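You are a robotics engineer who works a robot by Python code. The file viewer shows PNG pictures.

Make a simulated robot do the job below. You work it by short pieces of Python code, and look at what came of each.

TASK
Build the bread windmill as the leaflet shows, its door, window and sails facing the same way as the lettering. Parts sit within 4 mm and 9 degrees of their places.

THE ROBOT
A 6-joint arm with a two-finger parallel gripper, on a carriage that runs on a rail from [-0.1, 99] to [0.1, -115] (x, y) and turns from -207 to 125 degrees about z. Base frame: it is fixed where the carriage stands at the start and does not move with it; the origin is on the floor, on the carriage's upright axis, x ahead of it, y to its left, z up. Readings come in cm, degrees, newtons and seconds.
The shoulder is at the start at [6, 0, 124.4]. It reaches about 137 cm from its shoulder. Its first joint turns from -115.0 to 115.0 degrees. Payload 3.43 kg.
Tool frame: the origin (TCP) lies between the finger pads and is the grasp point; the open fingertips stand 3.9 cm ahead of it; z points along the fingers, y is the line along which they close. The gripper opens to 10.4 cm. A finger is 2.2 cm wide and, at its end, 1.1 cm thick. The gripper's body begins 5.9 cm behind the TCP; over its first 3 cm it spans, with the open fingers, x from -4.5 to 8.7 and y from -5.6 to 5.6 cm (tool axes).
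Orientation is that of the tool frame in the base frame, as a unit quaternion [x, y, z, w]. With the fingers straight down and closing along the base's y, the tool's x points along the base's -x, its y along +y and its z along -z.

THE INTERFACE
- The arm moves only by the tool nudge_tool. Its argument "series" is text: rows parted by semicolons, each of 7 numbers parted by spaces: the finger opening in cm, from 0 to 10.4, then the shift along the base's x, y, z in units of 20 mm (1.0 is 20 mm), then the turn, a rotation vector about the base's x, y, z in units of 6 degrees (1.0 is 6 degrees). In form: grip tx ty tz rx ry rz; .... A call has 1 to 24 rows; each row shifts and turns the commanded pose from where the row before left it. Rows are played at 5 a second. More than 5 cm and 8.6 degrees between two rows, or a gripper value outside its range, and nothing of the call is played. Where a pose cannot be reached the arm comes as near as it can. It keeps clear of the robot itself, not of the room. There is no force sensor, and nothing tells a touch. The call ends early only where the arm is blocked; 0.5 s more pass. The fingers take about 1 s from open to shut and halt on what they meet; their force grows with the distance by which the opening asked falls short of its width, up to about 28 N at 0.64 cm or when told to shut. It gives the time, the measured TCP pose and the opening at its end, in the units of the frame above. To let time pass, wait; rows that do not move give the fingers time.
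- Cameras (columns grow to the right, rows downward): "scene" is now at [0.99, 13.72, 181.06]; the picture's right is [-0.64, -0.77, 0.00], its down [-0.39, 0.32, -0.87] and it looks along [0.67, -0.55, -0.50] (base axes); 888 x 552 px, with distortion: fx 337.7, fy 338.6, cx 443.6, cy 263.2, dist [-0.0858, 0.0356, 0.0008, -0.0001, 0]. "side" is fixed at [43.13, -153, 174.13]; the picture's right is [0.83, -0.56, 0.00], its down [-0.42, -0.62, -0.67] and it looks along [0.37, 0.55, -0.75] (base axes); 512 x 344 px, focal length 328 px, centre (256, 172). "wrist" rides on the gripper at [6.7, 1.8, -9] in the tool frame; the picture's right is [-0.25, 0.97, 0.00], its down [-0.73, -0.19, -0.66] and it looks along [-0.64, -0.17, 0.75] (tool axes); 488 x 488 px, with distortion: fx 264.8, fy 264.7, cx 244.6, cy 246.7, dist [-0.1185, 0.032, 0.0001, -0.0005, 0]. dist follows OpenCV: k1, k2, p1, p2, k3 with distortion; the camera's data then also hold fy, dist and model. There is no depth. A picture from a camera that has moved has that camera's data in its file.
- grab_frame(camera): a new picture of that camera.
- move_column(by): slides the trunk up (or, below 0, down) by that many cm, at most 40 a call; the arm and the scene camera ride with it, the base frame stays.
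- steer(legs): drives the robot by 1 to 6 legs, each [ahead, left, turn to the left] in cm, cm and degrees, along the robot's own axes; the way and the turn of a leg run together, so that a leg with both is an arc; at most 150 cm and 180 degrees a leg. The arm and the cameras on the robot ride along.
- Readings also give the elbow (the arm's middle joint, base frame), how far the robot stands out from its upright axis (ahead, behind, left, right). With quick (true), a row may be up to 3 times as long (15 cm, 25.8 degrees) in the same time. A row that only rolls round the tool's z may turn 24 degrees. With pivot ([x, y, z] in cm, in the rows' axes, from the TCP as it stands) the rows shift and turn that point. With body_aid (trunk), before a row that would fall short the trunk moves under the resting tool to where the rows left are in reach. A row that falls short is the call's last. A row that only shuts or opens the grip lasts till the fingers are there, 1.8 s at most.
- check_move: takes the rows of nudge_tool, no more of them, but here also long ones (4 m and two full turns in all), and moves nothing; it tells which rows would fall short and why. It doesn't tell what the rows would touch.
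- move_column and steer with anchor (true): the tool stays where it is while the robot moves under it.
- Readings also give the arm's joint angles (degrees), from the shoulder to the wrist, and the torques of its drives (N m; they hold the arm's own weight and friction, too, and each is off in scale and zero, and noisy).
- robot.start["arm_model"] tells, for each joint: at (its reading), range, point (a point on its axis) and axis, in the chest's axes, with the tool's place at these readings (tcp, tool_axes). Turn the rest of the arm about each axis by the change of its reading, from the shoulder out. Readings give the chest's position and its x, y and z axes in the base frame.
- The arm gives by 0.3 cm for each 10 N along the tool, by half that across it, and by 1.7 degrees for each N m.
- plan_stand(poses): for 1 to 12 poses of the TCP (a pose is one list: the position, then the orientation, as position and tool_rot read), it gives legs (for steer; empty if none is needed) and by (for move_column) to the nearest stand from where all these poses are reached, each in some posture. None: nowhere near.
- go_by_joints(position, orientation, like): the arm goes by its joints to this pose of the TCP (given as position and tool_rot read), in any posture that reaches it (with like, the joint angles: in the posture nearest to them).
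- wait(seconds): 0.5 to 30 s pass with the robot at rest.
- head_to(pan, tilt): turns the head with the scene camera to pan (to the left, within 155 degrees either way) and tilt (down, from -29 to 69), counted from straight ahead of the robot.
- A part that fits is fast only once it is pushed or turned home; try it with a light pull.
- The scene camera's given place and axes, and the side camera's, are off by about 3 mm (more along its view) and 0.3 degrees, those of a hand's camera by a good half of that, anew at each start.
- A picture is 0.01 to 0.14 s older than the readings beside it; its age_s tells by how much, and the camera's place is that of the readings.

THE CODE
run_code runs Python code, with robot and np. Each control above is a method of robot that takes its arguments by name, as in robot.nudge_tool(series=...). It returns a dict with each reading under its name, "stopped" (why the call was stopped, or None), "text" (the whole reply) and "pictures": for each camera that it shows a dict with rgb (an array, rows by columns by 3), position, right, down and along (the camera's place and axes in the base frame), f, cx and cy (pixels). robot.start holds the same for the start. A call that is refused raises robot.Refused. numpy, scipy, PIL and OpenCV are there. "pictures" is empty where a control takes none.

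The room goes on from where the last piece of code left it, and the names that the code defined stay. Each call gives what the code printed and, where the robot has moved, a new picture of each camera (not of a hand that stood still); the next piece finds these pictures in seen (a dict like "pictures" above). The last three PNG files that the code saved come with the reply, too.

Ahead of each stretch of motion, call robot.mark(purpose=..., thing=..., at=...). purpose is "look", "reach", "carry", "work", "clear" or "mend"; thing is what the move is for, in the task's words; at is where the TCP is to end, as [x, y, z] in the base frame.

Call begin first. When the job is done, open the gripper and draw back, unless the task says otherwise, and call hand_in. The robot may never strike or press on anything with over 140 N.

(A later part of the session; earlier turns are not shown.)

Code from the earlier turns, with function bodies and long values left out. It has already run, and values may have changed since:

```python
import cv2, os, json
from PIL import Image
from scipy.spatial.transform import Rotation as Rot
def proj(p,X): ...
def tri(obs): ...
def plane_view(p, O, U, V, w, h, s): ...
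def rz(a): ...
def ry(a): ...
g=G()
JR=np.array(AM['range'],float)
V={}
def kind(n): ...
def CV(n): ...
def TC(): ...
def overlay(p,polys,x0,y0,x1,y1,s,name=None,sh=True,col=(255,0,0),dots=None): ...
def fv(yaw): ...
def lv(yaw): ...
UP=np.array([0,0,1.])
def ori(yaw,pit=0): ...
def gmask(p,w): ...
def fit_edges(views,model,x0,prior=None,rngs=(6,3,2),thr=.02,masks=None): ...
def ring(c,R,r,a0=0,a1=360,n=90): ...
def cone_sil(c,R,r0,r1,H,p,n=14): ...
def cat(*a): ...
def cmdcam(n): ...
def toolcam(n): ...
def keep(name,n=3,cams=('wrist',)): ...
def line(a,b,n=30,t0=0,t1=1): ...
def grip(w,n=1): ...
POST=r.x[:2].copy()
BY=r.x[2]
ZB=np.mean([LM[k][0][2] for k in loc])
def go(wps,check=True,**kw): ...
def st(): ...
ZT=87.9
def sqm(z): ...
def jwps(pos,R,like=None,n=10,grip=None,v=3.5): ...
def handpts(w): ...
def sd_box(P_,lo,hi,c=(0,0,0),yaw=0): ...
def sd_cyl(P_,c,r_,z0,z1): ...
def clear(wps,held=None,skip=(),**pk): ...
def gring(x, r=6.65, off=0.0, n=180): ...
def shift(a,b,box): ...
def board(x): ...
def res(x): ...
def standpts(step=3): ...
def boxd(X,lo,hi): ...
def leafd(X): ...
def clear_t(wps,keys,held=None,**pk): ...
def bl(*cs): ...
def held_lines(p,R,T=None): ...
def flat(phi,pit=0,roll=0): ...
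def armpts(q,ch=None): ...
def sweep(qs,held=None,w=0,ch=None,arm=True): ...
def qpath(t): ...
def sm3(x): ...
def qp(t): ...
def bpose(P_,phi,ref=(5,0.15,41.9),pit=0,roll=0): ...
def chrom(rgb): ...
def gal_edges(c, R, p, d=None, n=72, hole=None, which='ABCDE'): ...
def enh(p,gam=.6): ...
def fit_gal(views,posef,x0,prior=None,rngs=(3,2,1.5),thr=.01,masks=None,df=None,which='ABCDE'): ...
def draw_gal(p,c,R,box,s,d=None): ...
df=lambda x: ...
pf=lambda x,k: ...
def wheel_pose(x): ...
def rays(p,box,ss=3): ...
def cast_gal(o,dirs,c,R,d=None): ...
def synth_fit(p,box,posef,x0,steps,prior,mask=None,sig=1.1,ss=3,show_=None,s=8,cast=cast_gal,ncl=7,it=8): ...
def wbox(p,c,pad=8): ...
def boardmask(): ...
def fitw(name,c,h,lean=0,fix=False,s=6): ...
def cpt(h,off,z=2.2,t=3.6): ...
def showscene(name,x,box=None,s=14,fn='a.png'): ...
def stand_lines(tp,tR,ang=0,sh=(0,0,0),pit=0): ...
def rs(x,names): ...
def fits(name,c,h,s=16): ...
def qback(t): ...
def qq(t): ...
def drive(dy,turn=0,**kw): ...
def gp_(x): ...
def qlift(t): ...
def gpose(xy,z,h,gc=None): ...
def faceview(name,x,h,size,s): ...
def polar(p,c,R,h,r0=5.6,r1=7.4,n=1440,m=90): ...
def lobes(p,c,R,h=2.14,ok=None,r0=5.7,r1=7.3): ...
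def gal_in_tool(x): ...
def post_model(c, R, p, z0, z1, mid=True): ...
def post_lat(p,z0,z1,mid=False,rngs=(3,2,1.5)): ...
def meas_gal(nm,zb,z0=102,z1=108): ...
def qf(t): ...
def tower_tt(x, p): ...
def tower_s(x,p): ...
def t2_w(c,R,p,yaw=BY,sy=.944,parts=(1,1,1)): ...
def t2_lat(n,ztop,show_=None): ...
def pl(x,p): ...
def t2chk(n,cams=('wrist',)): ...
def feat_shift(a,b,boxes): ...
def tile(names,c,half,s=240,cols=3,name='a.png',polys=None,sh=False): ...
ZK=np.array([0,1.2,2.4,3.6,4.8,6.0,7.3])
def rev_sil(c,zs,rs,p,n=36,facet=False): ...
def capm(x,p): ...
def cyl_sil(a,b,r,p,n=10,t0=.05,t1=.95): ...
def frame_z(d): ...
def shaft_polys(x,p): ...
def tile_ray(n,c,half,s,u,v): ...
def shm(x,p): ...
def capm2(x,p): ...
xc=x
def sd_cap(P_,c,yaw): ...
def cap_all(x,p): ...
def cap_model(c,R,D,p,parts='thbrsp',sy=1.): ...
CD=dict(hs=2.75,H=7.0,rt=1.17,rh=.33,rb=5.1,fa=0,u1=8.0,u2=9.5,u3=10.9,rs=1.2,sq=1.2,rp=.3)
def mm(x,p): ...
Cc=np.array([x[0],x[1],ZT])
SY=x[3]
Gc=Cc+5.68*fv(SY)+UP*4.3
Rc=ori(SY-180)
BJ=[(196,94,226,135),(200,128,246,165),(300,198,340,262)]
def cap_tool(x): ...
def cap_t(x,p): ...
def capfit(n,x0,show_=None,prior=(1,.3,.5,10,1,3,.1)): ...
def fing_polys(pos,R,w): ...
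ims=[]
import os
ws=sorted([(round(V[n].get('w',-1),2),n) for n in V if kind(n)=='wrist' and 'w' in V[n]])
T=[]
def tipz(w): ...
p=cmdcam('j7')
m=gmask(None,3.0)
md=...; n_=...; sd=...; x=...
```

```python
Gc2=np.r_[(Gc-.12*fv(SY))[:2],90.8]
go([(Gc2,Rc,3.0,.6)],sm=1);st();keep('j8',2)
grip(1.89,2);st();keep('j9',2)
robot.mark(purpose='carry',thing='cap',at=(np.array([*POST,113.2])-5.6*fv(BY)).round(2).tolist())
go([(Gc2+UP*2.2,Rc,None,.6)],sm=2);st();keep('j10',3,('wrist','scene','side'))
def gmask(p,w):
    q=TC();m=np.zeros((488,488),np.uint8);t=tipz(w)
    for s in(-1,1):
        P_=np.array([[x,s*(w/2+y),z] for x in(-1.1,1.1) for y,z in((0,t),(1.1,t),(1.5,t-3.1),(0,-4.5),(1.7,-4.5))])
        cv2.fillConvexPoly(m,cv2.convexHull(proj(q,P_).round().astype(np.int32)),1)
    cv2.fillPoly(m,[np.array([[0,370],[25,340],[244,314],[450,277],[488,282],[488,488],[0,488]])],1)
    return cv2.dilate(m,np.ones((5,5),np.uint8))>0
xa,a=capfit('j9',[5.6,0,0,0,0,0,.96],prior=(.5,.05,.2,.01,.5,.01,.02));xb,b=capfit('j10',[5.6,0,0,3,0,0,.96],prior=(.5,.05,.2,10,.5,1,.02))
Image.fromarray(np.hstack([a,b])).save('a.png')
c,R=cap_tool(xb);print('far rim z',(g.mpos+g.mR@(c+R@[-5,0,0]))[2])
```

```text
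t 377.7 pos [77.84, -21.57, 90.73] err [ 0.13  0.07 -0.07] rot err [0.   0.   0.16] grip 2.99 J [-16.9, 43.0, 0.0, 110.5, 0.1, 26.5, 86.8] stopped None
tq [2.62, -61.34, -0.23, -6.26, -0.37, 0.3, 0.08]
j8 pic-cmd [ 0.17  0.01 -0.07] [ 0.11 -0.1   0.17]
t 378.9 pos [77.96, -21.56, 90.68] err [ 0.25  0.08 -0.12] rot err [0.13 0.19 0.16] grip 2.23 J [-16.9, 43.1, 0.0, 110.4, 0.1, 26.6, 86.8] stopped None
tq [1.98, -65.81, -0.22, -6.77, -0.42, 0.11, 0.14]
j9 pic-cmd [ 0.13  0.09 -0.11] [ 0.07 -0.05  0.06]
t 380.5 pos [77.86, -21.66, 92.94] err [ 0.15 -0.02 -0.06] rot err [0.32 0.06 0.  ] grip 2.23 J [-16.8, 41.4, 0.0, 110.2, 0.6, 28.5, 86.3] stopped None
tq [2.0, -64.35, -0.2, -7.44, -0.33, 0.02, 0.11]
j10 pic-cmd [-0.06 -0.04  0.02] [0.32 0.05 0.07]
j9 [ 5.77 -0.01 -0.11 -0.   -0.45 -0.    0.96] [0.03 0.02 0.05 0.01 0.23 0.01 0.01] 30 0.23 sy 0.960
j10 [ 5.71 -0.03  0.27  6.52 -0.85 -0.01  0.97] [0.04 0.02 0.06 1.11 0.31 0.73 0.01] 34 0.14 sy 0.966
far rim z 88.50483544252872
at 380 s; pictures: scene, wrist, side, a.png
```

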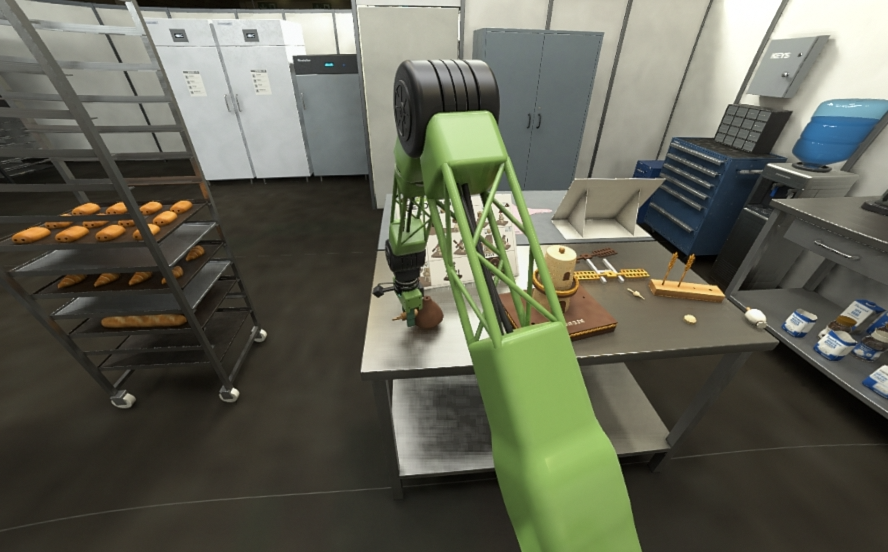

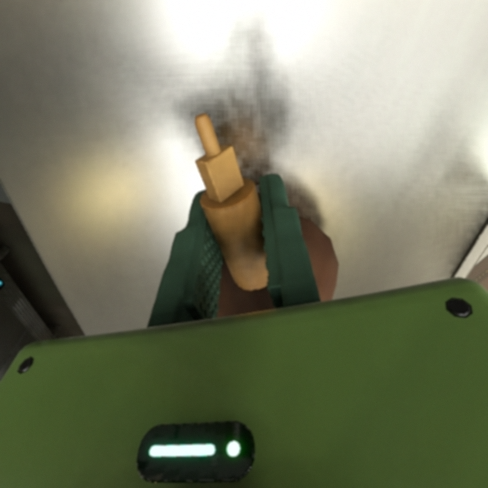

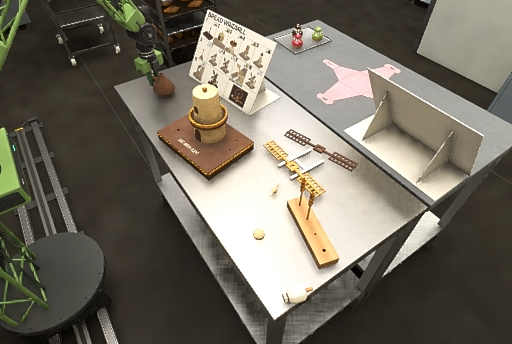

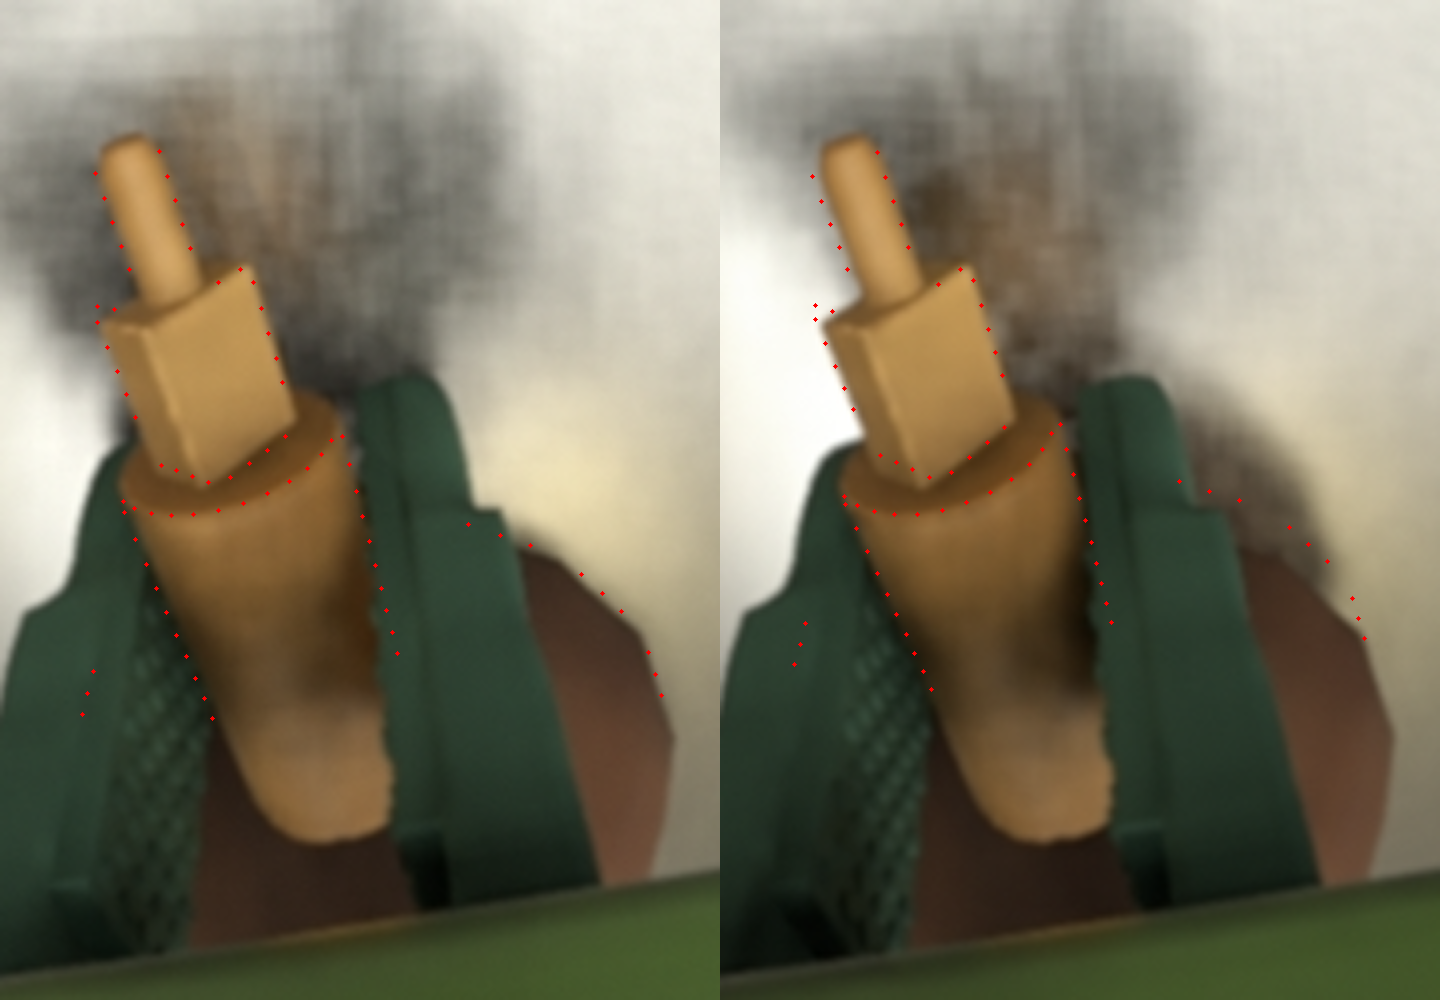

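```python
xa=np.array([5.75,0,-.08,0,0,0,.96]);ct,Rct=cap_tool(xa)
a=np.radians(np.arange(0,360,20));HC=np.vstack([np.c_[np.cos(a)*r,np.sin(a)*r,0*a+z] for r,z in[(5,0),(3,0),(1,0),(3.5,3.6),(1.1,7.45)]]+[np.array([[u,0,2.9] for u in(8,9,10,10.9)])]);HC=ct+HC@Rct.T
Rt=ori(BY);Hc=np.array([*POST,113.7])-Rt@ct;print(Hc)
wps=[(Gc2+UP*6,Rc,None,1.6),(np.array([77.5,-30,108]),ori(-52),None,2.6),(np.array([76.5,-48,118.5]),ori(-16),None,2.6),(Hc+[0,3,1.6],Rt,None,2.4),(Hc,Rt,None,1.0)]
clear(wps,held=HC,skip=('cap',),sm=3,w=6.5)
go(wps,sm=3,w=6.5);st()
keep('j11',4,('wrist','scene','side'))
print(feat_shift('j10','j11',[(198,150,246,200),(228,262,268,294)]))
tile(['j11_scene','j11_side'],np.array([*POST,113.]),11,s=660,cols=2,name='a.png')
```

```text
[ 76.21 -67.36 116.53]
29 rows; clearance {'table': (1.2, 0.0), 'post': (1.56, 6.6), 't2': (2.33, 6.8)}
t 387.0 pos [76.3, -67.26, 116.41] err [ 0.09  0.1  -0.12] rot err [-0.23 -0.02 -0.19] grip 2.23 J [18.7, 27.1, 0.0, 101.9, -0.3, 50.9, -29.0] stopped None
tq [1.56, -55.09, -0.44, -10.05, -0.15, -0.08, 0.11]
j11 pic-cmd [ 0.09 -0.08  0.13] [-0.09  0.01 -0.41]
[array([-5.45,  3.27]), array([-0.28, -0.48])]
at 387 s; pictures: scene, wrist, side, a.png
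```

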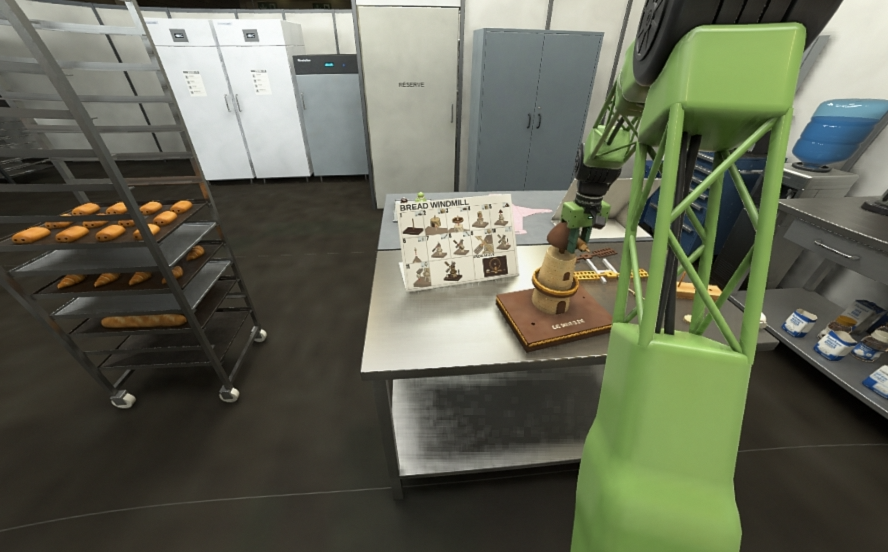

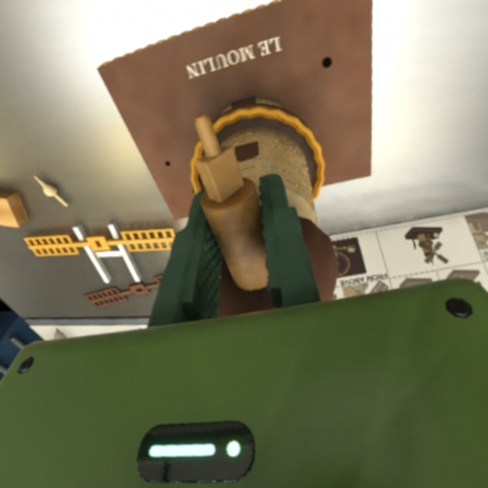

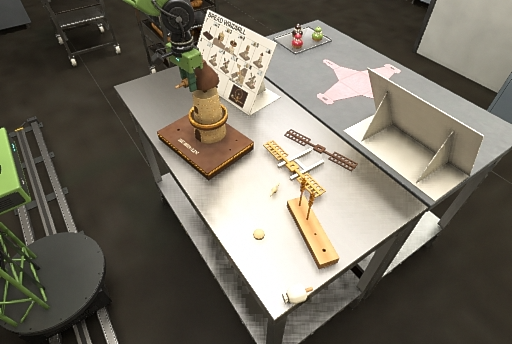

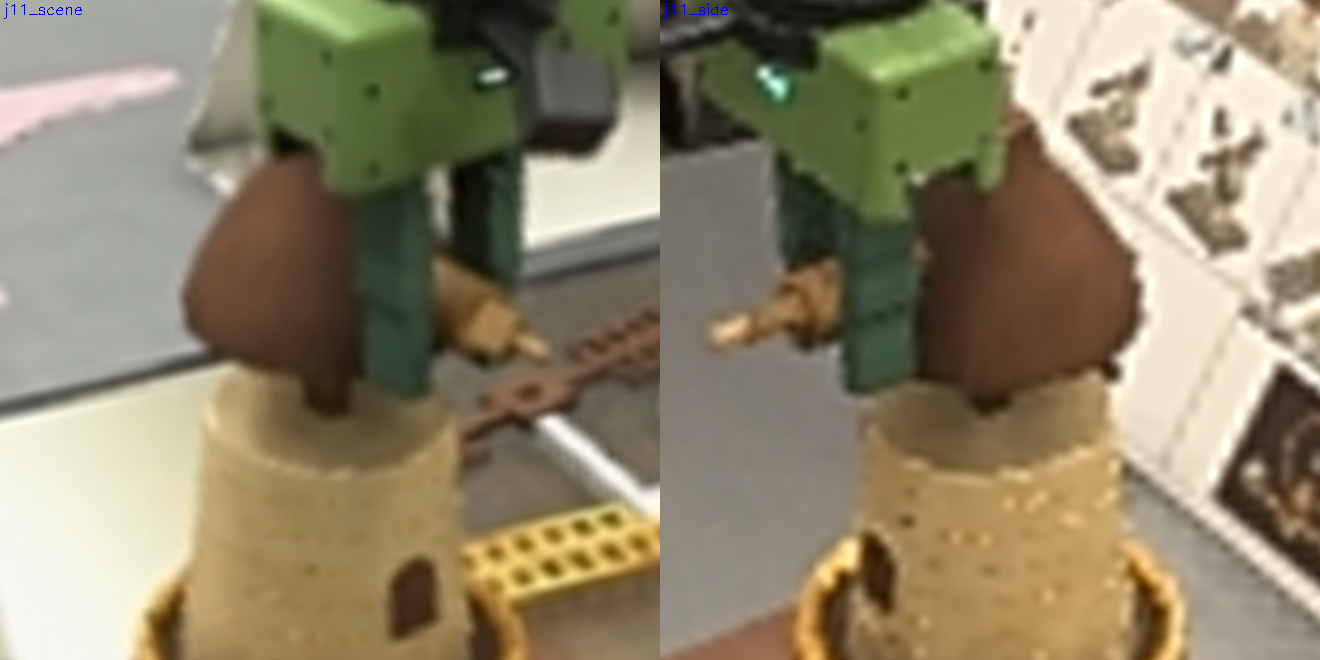

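```python
def plate_pts():
    c=np.array([*POST,0]);W=lambda u,v:c+rz(BY)@np.array([u,v,ZB])
    L=[ring(np.array([72.63,-57.89,ZB]),np.eye(3),.5,n=16),ring(np.array([83.13,-78.23,ZB]),np.eye(3),.3,n=12),line(W(-13.5,-15),W(6,-15),20),line(W(-13.5,15),W(6,15),20),line(W(7.5,14),W(7.5,10),6),line(W(7.5,-14),W(7.5,-11),4)]
    return cat(*L)
PLP=plate_pts()
def rigid(x,c): 
    R=Rot.from_rotvec(np.radians(x[3:6])).as_matrix();return lambda P_,T_:(c+x[:3]+(P_-c)@R.T,T_@R.T)
def mill_model(x,p,parts='pgt'):
    c=np.array([*POST,110.3]);L=[]
    if 'p' in parts: L.append(PLP)
    if 't' in parts:
        o=np.array(p['position'])-c;ph=np.degrees(np.arctan2(o[1],o[0]));L+=[ring(c,np.eye(3),4.17,n=60),cone_sil(c,np.eye(3),4.17,5.1,10,p)]
    return rigid(x,c)(*cat(*L))
for n in('i10','i11','j11'):
    p=cmdcam(n);m=gmask(None,V[n]['w'])
    if n=='j11':
        m=m.copy();cv2.fillPoly(m.view(np.uint8),[np.array([[190,110],[215,110],[262,180],[262,320],[200,320]])],1);cv2.fillPoly(m.view(np.uint8),[np.array([[290,212],[345,230],[345,320],[290,320]])],1)
    for parts in('p','pt'):
        x,sd,n_,md=fit_edges([p],lambda x,p:mill_model(x,p,parts),np.zeros(6),prior=[1,1,1,.15,.15,1],rngs=(4,3,2),masks=[m]);print(n,parts,x.round(2),sd.round(2),n_,round(md,2))
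overlay(p,[a[None] for a in mill_model(x,p)[0]],90,0,390,260,3,'a.png',sh=False)
def dome_sil(c,R,p,sy=.96):
    A=R@np.diag([1,sy,1]);q={'position':np.linalg.solve(A,np.array(p['position'])-c)};o=q['position'];ph=np.degrees(np.arctan2(o[1],o[0]))
    P_,T_=cat(rev_sil(np.zeros(3),DZ,DR,q,16),ring(np.zeros(3),np.eye(3),DR[0],ph-95,ph+95,30));P_=c+P_@A.T;bad=~np.isfinite(P_).all(1)
    P_[bad]=np.array(p['position'])+np.array(p['along'])*10+np.array(p['right'])*14;return P_,T_@A.T
DZ=np.r_[ZK[:-1]/7.3*6.97,7.45];DR=np.r_[4.98,xc[4:9],1.1]
for n in('j11_scene','j11_side'):
    p=CV(n);d=np.array([*POST,0])-np.array(p['position'])*[1,1,0];d/=np.linalg.norm(d);l=np.array([-d[1],d[0],0])
    def m1(x,p):
        c=np.array([*POST,110.3])+l*x[0]+UP*x[1];o=np.array(p['position'])-c;ph=np.degrees(np.arctan2(o[1],o[0]));a,b=cone_sil(c,np.eye(3),4.17,5.1,10,p)
        k=a[:,2]>103.5;return cat((a[k],b[k]),ring(c,np.eye(3),4.17,ph-80,ph+80,20))
    x1,sd1,n1,_=fit_edges([p],m1,[0,0],prior=[1,1],rngs=(2.5,2,1.5))
    m2=lambda x,p:dome_sil(np.array([*POST,113.7])+l*x[0]+UP*x[1],rz(BY),p)
    x2,sd2,n2,_=fit_edges([p],m2,[0,0],prior=[1,1],rngs=(2,1.5,1.5))
    print(n,'tower',x1.round(2),sd1.round(2),'cap',x2.round(2),sd2.round(2),l.round(2))
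    u,v=proj(p,np.array([[*POST,112]]))[0].astype(int);overlay(p,[a[None] for a in np.vstack([m1(x1,p)[0],m2(x2,p)[0]])],u-30,v-35,u+30,v+35,10,n[4:]+'.png',sh=False)
```

```text
i10 p [ 0.09  0.06 -0.15 -0.02  0.05  0.12] [0.06 0.07 0.01 0.15 0.12 0.08] 43 0.05
i10 pt [ 0.01  0.09 -0.17 -0.1  -0.17  0.22] [0.01 0.01 0.01 0.02 0.06 0.06] 133 0.24
i11 p [-0.13 -0.62  0.44  2.    0.02 -0.1 ] [0.05 0.06 0.04 0.16 0.15 0.14] 48 0.2
i11 pt [-0.21  0.02 -0.2   0.37 -0.68  1.11] [0.01 0.01 0.02 0.06 0.05 0.11] 144 0.23
j11 p [-0.2   0.11 -0.08  0.02 -0.03  0.33] [0.04 0.06 0.02 0.14 0.11 0.06] 66 0.08
j11 pt [-0.18  0.13 -0.08 -0.02 -0.01  0.33] [0.03 0.02 0.02 0.05 0.08 0.06] 93 0.12
j11_scene tower [ 0.05 -0.18] [0.03 0.06] cap [0.07 0.05] [0.03 0.04] [0.46 0.89 0.  ]
j11_side tower [ 0.04 -0.1 ] [0.04 0.06] cap [-0.21  0.03] [0.03 0.04] [-0.91  0.41  0.  ]
at 387 s; pictures: a.png, scene.png, side.png
```

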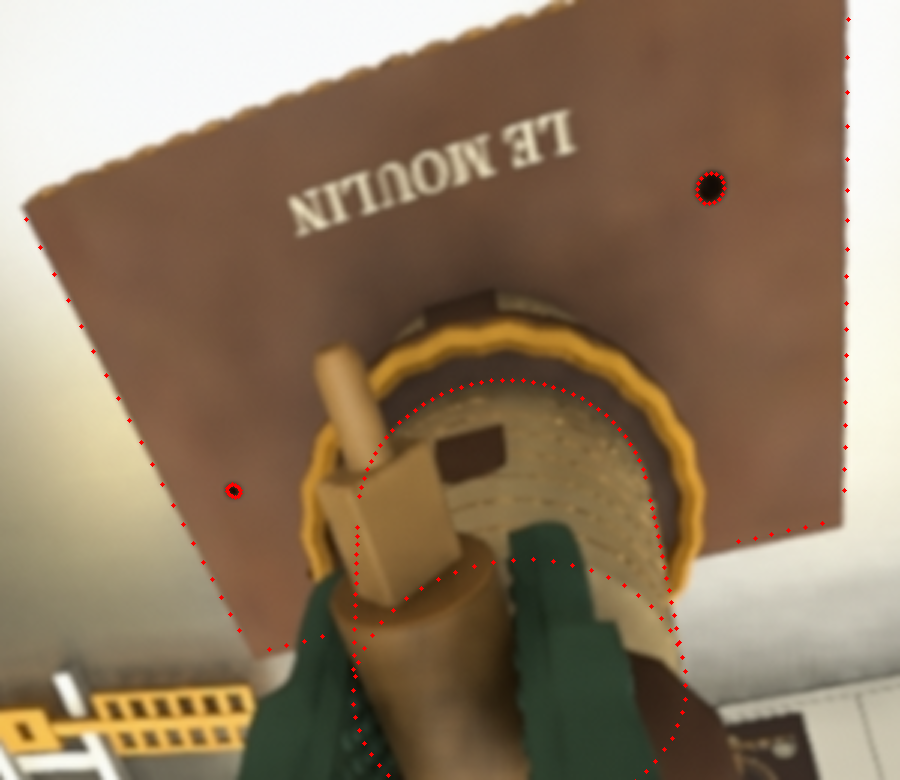

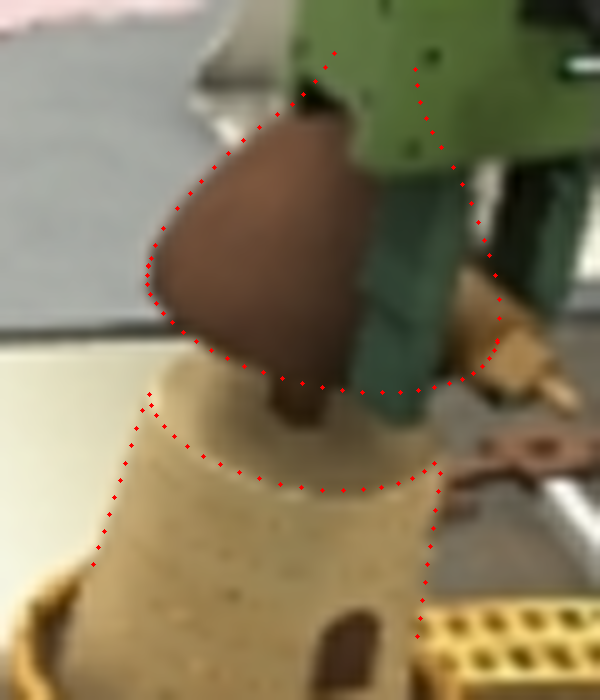

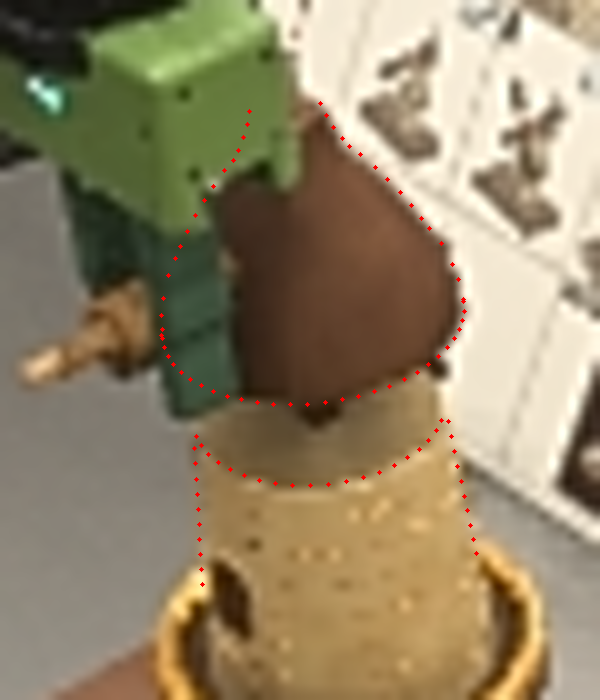

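```python
Rt=ori(BY+.3);Pc=np.array([*POST,0])+[-.23,.11,0]
go([(Pc+UP*112.7-Rt@ct,Rt,None,.6),(Pc+UP*111.1-Rt@ct,Rt,None,.35)],sm=1.5);st()
keep('j12',2);s=feat_shift('j11','j12',[(208,160,238,195),(228,262,268,294)]);print(s)
if np.abs(s[1]).max()<2:
    go([(Pc+UP*110.38-Rt@ct,Rt,None,.35)],sm=1);st()
    keep('j13',3,('wrist','scene','side'));print(feat_shift('j11','j13',[(208,160,238,195),(228,262,268,294)]))
    tile(['j13_scene','j13_side'],np.array([*POST,111.]),11,s=660,cols=2,name='a.png')
```

```text
t 388.9 pos [76.04, -67.45, 113.92] err [ 0.05 -0.18 -0.01] rot err [ 0.33  0.15 -0.14] grip 2.23 J [18.8, 28.2, 0.0, 103.5, 0.2, 48.5, -29.9] stopped None
tq [1.62, -55.15, -0.3, -10.92, -0.27, 0.01, 0.07]
j12 pic-cmd [ 0.16 -0.1  -0.07] [ 0.37  0.24 -0.09]
[array([ 0.27, -0.05]), array([0.28, 0.14])]
t 389.9 pos [76.12, -67.23, 113.21] err [ 0.13  0.04 -0.  ] rot err [ 0.33  0.15 -0.14] grip 2.23 J [18.9, 28.5, 0.0, 103.9, 0.2, 47.8, -30.0] stopped None
tq [2.89, -54.86, 0.18, -10.88, -0.16, 0.01, -0.04]
j13 pic-cmd [ 0.14 -0.14  0.13] [ 0.36  0.18 -0.1 ]
[array([0.27, 0.21]), array([0.15, 0.13])]
at 390 s; pictures: scene, wrist, side, a.png
```

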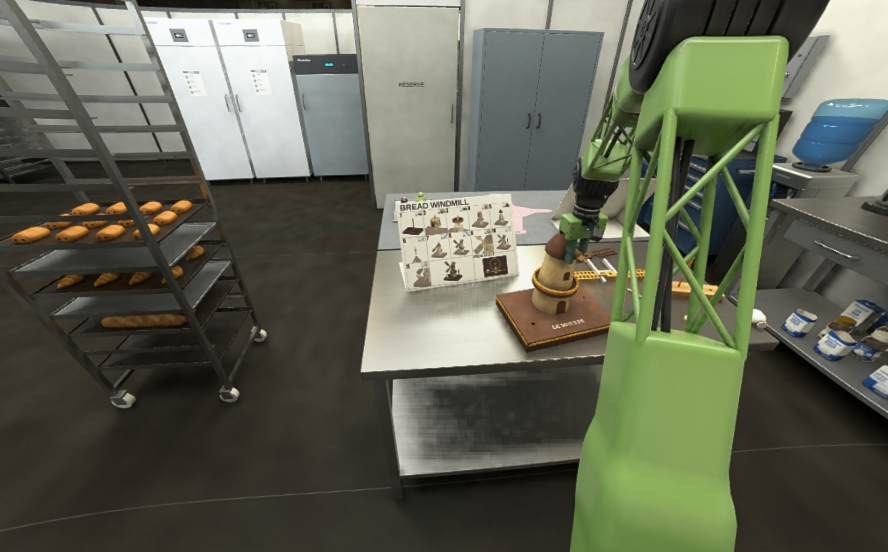

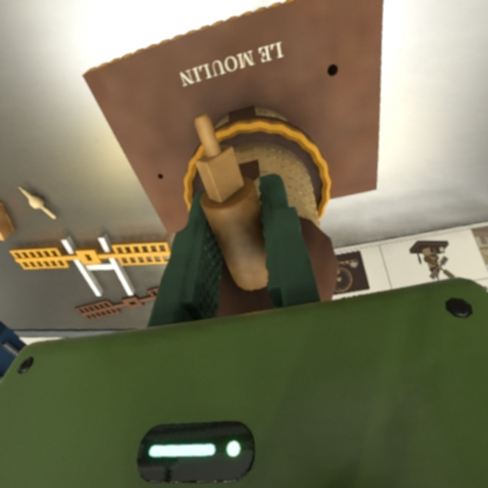

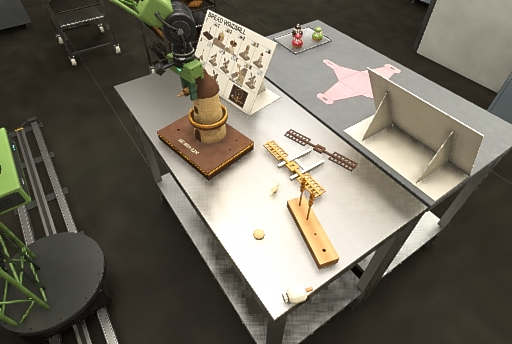

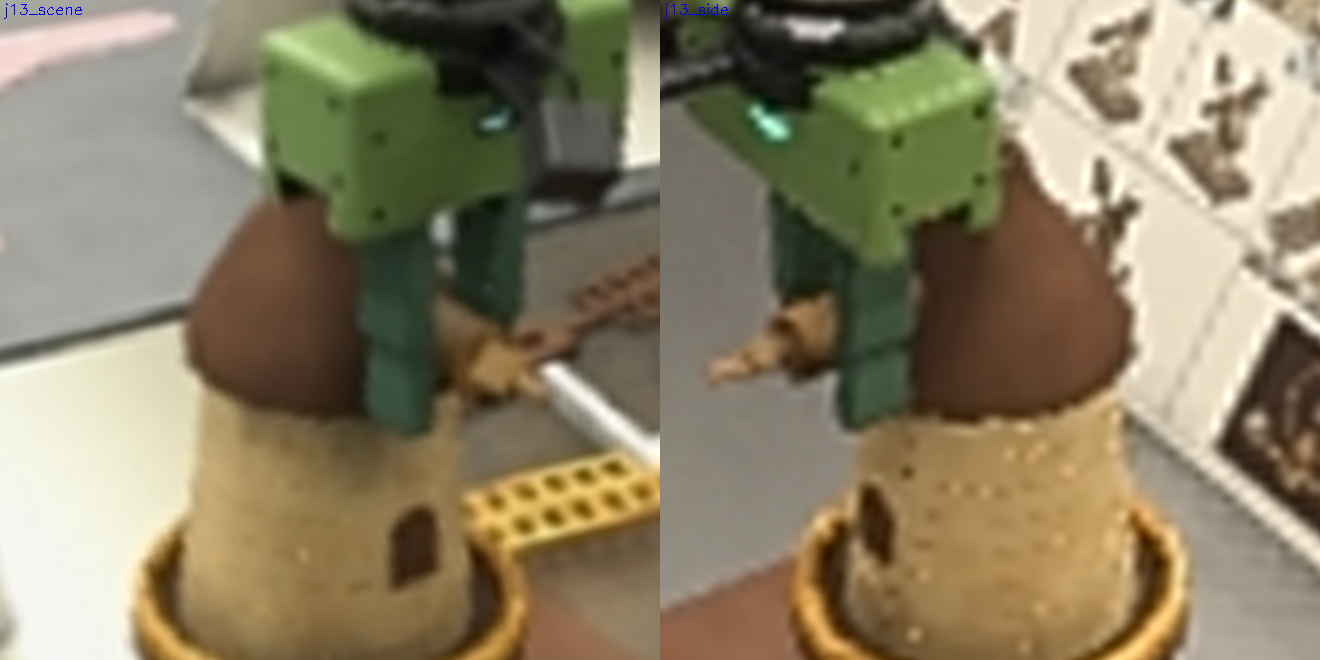

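```python
robot.mark(purpose='clear',thing='cap',at=g.pos.round(2).tolist())
grip(4.6,1);st()
keep('j14',3,('wrist','scene','side'))
print(feat_shift('j13','j14',[(208,160,238,195),(228,262,268,294)]))
def seen_list(c,maxd=70,kinds=('wrist',)):
    out=[]
    for n in V:
        try:
            if kind(n) not in kinds: continue
            p=CV(n);d=c-np.array(p['position']);z=d@np.array(p['along']);D=np.linalg.norm(d)
            if z<5 or D>maxd or z/D<.6: continue
            uv=proj(p,c[None])[0];H_,W_=p['rgb'].shape[:2]
            if not(12<uv[0]<W_-12 and 12<uv[1]<H_-12): continue
            if kind(n)=='wrist' and gmask(None,V[n].get('w',10.4))[int(uv[1]),int(uv[0])]: continue
            out.append((round(D),n,round(np.degrees(np.arcsin(-d[2]/D))),round(np.degrees(np.arctan2(d[1],d[0])))))
        except Exception as e: pass
    return sorted(out)
FC=np.array([86.5,-100,88.7]);L=seen_list(FC);print(L)
tile([a[1] for a in L[:20]],FC,6,s=280,cols=5,name='a.png')
```

```text
t 390.7 pos [76.16, -67.28, 113.35] err [ 0.17 -0.01  0.14] rot err [ 0.33  0.15 -0.14] grip 4.62 J [18.8, 28.6, 0.0, 103.8, 0.2, 47.9, -29.9] stopped None
tq [1.7, -53.19, 0.37, -9.08, -0.2, 0.01, 0.14]
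j14 pic-cmd [ 0.33 -0.12  0.1 ] [ 0.39  0.28 -0.01]
[array([ 0.4 , -9.09]), array([-1.76, -7.69])]
[(26, 'w16', 46, -17), (26, 'w17', 44, -16), (26, 'w18', 47, -16), (28, 'w13', 32, -12), (28, 'w15', 49, -16), (29, 'w10', 31, -12), (29, 'w12', 33, -12), (29, 'w14', 35, -12), (29, 'w8', 30, -11), (29, 'w9', 31, -12), (30, 'w11', 34, -12), (32, 'w6', 30, -12), (33, 'w7', 34, -11), (37, 'w22', 37, -56), (37, 'w23', 36, -55), (43, 'w5', 56, -12), (50, 'i8', 44, -71), (51, 'j12', 43, -62), (51, 'j13', 42, -62), (51, 'j14', 42, -62), (53, 'h45', 50, -62), (53, 'i7', 47, -71), (53, 'j11', 45, -63), (54, 'w19', 54, -65), (55, 'w21', 49, -71), (56, 'i6', 49, -71), (56, 'w20', 50, -71), (58, 'i5', 51, -71), (63, 'w2', 35, -63), (63, 'w3', 35, -63)]
at 391 s; pictures: scene, wrist, side, a.png
```

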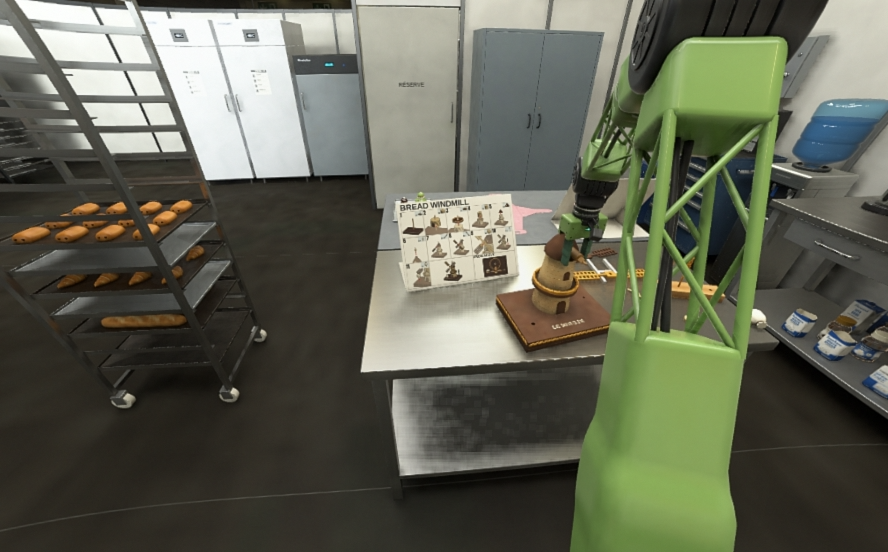

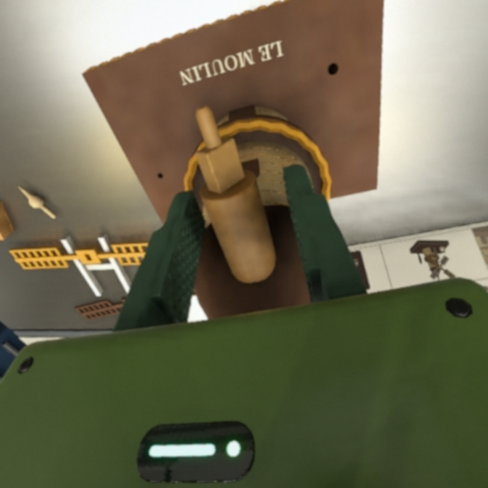

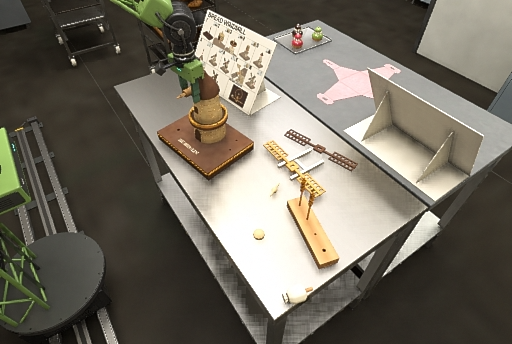

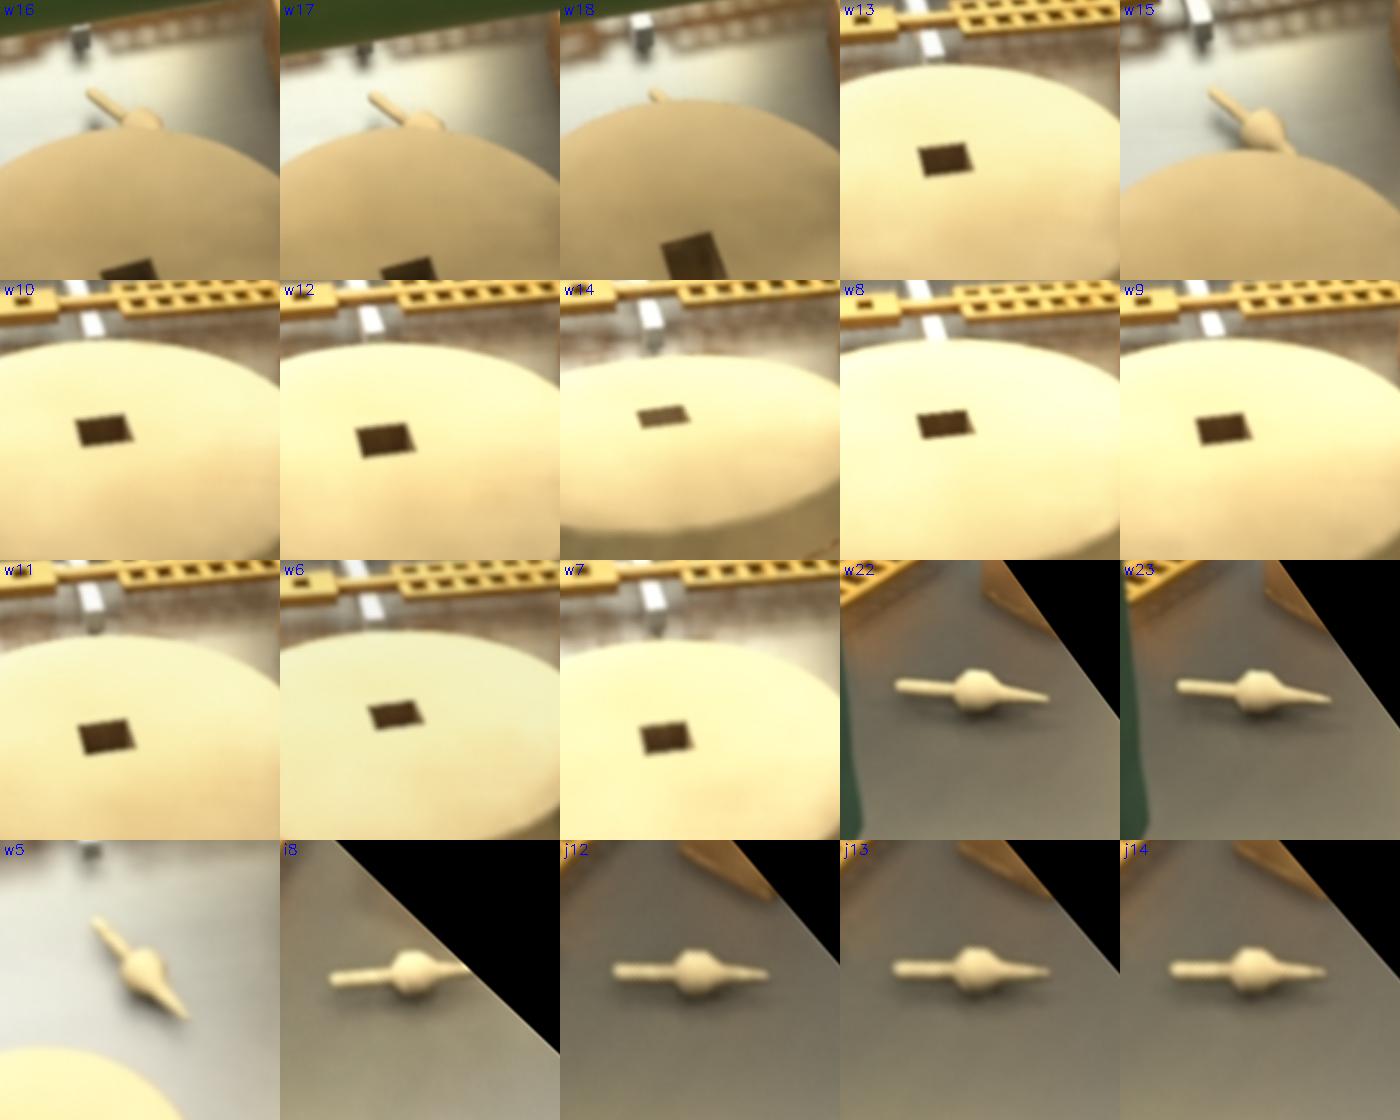

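```python
p=cmdcam('j14');m=gmask(None,4.62).copy();cv2.fillPoly(m.view(np.uint8),[np.array([[190,100],[218,100],[280,200],[280,320],[200,320]])],1)
xm,sd,n_,md=fit_edges([p],lambda x,p:mill_model(x,p,'p'),np.zeros(6),prior=[1,1,1,.15,.15,1],rngs=(4,3,2),masks=[m]);print('plate',xm.round(2),sd.round(2),n_,round(md,2))
x,a=capfit('j14',[5.75,0,.3,0,0,0,1],'b.png',prior=(.3,.3,.5,.5,2,.01,.001));c,R=cap_tool(x);print('cap base',g.pos+g.R@c-xm[:3])
FP=dict(lp=3.45,rp=.3,rb=1.0,ls=3.3)
def fin_prof(D): return np.array([[-D['lp'],D['rp']],[-.95,D['rp']],[-.6,.8*D['rb']],[0,D['rb']],[.6,.78*D['rb']],[1.1,.36],[D['ls'],.1]])
def fin_model(c,d,D,p):
    """c ball centre, d from pin to spike"""
    L=[cyl_sil(c-d*(D['lp']-.15),c-d*1.15,D['rp'],p,8)]
    o=np.array(p['position'])-c;Do=np.linalg.norm(o);o/=Do;l=np.cross(d,o);l/=np.linalg.norm(l);e=np.cross(o,l)
    for s in(-1,1):
        L.append(line(c+d*1.35+l*s*.31,c+d*(D['ls']-.15)+l*s*.12,6))
        a=np.radians([-25,-12,0,12,25]);L.append((c+(np.cos(a)[:,None]*l*s+np.sin(a)[:,None]*e)*D['rb'],-np.sin(a)[:,None]*l*s+np.cos(a)[:,None]*e))
    sg=np.sign(e@d)
    L.append(((c-d*D['lp']-e*sg*D['rp']*abs(o@d))[None].repeat(2,0),l[None].repeat(2,0)));L.append(((c+d*D['ls'])[None],l[None]))
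    return cat(*L)
names=['w22','w23','j12','j14','w5','h45','w20','i7'];vs=[CV(n) for n in names]
for i,p in enumerate(vs): p['k']=i
def mm(x,p):
    D=dict(lp=x[5],rp=x[6],rb=x[7],ls=x[8]);return fin_model(x[:3]+x[9+3*p['k']:12+3*p['k']],-(rz(x[3])@ry(-x[4])@[1.,0,0]),D,p)
x,sd,n_,md=fit_edges(vs,mm,[86.45,-99.9,88.9,28,0,3.45,.3,1,3.3]+[0]*24,prior=[1,1,1,10,15,.5,.1,.2,.5]+[.1]*24,rngs=(3,2,1.5));print(x[:9].round(2),sd[:9].round(2),n_,md);xf=x
tile(names,x[:3],4.5,s=360,cols=4,name='a.png',polys=lambda p:[a[None] for a in mm(np.r_[x[:9],np.zeros(24)],dict(p,k=0))[0]])
print(JR)
```

```text
plate [-0.28  0.04 -0.17 -0.2  -0.28  0.19] [0.05 0.09 0.02 0.2  0.15 0.06] 64 0.08
j14 [ 5.63  0.04  0.39  1.74 -0.17  0.    1.  ] [0.03 0.01 0.05 1.03 0.25 0.01 0.  ] 43 0.17 sy 1.000
cap base [ 81.7  -66.22 109.91]
[  86.31 -100.27   88.75   24.1    -1.73    3.97    0.      1.14    1.43] [0.1  0.15 0.17 0.6  0.62 0.05 0.   0.01 0.06] 235 0.07158511659892096
[[-112.  112.]
 [ -18.  155.]
 [   0.    0.]
 [   2.  147.]
 [-164.  164.]
 [-115.  115.]
 [-172.  172.]]
at 391 s; pictures: b.png, a.png
```

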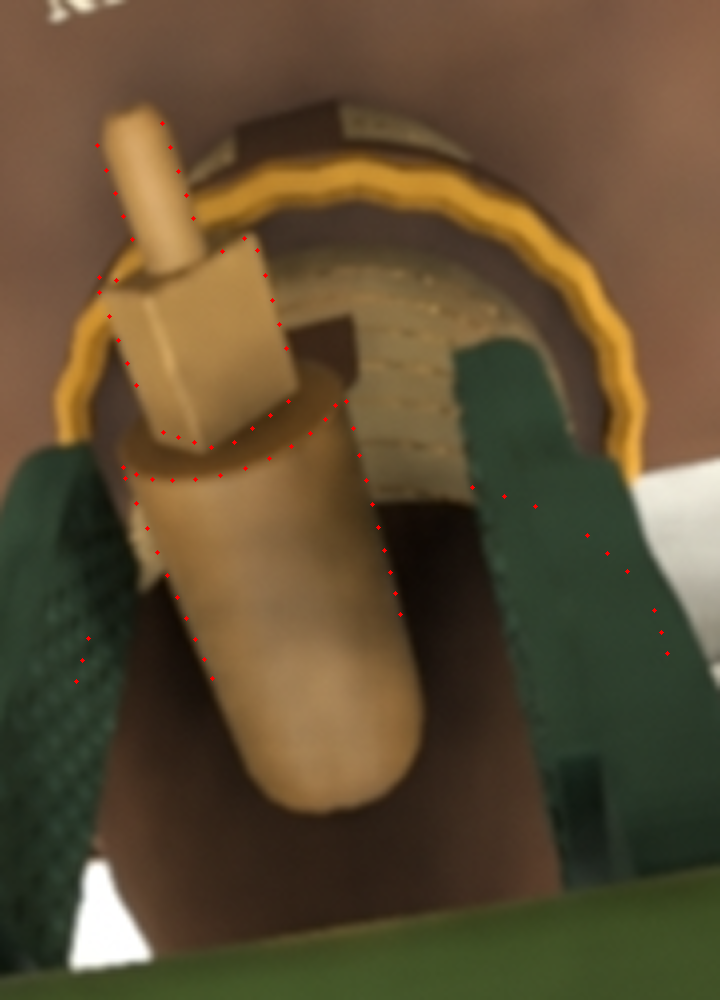

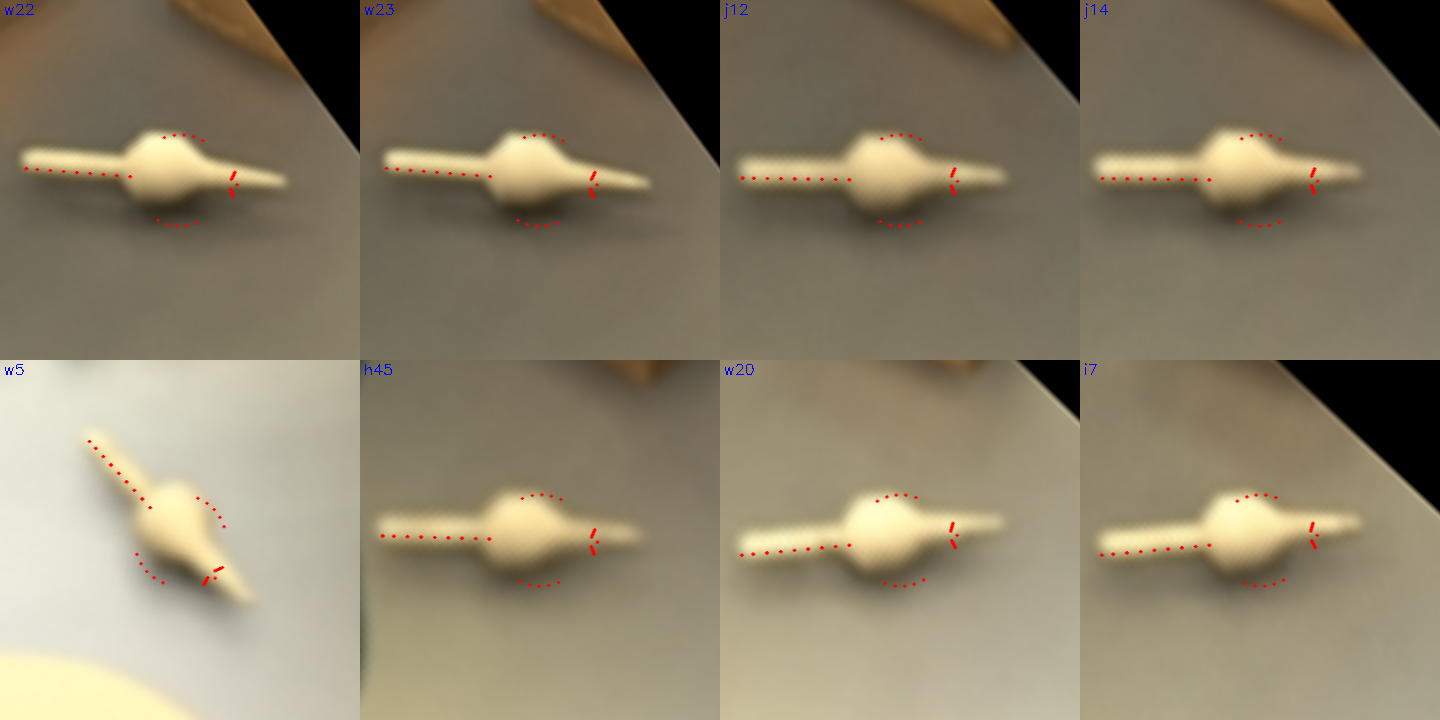

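```python
c_=xf[:3].copy();FX={}
for nm,ob in [('pin',[('w22',20,158),('j12',15,170),('w5',88,72),('h45',12,167),('i7',14,183)]),('ball',[('w22',160,170),('j12',160,172),('w5',168,157),('h45',158,170),('i7',160,172)]),('spike',[('w22',289,183),('j12',288,177),('w5',252,244),('h45',288,177),('i7',286,162)])]:
    X,e=tri([tile_ray(n,c_,4.5,360,u,v) for n,u,v in ob]);FX[nm]=X;print(nm,X.round(2),e)
d=FX['pin']-FX['spike'];print(np.linalg.norm(d),np.degrees(np.arctan2(d[1],d[0])),np.degrees(np.arcsin(d[2]/np.linalg.norm(d))),np.linalg.norm(FX['pin']-FX['ball']))
x,sd,n_,md=fit_edges(vs,mm,[*FX['ball'],np.degrees(np.arctan2(d[1],d[0])),0,3.55,.3,1,3.2]+[0]*24,prior=[.3,.3,.3,10,15,.3,.05,.1,.3]+[.1]*24,rngs=(1.5,1.5,1.2));print(x[:9].round(2),sd[:9].round(2),n_,md);xf=x
tile(names,x[:3],4.5,s=360,cols=4,name='a.png',polys=lambda p:[a[None] for a in mm(np.r_[x[:9],np.zeros(24)],dict(p,k=0))[0]])
# gallery rim against the plate, per view
for n in('h45','h46','i5','i10','i11','j11','j14'):
    p=cmdcam(n);m=gmask(None,V[n]['w']).copy()
    if n[0]=='j': cv2.fillPoly(m.view(np.uint8),[np.array([[190,100],[218,100],[280,200],[280,320],[200,320]])],1)
    if n=='i5': cv2.fillPoly(m.view(np.uint8),[np.array([[200,70],[280,70],[335,200],[335,320],[150,320],[150,200]])],1)
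    xm,sd,n_,md=fit_edges([p],lambda x,p:mill_model(x,p,'p'),np.zeros(6),prior=[1,1,1,.15,.15,1],rngs=(4,3,2),masks=[m])
    T=rigid(xm,np.array([*POST,110.3]))
    o=np.array(p['position'])-[*POST,0];ph=np.degrees(np.arctan2(o[1],o[0]))
    xg,sg,n2,md2=fit_edges([p],lambda x,p:T(*ring(np.array([*POST,100.85+x[0]]),np.eye(3),6.95,ph-100,ph+100,80)),[0],prior=[1],rngs=(3,2,1.5),masks=[m]);print(n,xm.round(2),round(md,2),'rim dz',xg.round(2),sg.round(2),n2,round(md2,2))
```

```text
pin [ 90.15 -98.67  88.83] [0.02, 0.04, 0.06, 0.08, 0.09]
ball [  86.81 -100.09   89.02] [0.04, 0.05, 0.06, 0.03, 0.04]
spike [  83.94 -101.54   88.88] [0.03, 0.05, 0.07, 0.02, 0.04]
6.839765882613771 24.766344849842675 -0.3714635205199526 3.6349587539683093
[  86.85 -100.22   88.89   25.65   -0.11    3.43    0.24    0.88    3.09] [0.07 0.1  0.11 0.49 0.48 0.03 0.01 0.01 0.04] 282 0.09872501281291379
h45 [ 0.    0.06  0.05  0.   -0.01  0.19] 0.08 rim dz [-0.19] [0.08] 52 0.79
h46 [ 0.11  0.41  0.92  1.48 -0.    1.39] 0.22 rim dz [-0.04] [0.03] 37 0.62
i5 [ 0.1  -0.03 -0.12 -0.02 -0.07  0.24] 0.08 rim dz [-0.5] [0.09] 73 0.44
i10 [ 0.09  0.06 -0.15 -0.02  0.05  0.12] 0.05 rim dz [-0.23] [0.03] 60 0.56
i11 [-0.13 -0.62  0.44  2.    0.02 -0.1 ] 0.2 rim dz [-1.39] [0.05] 67 0.57
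j11 [-0.2   0.11 -0.08  0.02 -0.03  0.33] 0.08 rim dz [-0.2] [0.05] 29 0.48
j14 [-0.28  0.04 -0.17 -0.2  -0.28  0.19] 0.08 rim dz [0.57] [0.05] 31 0.67
at 391 s; pictures: a.png
```

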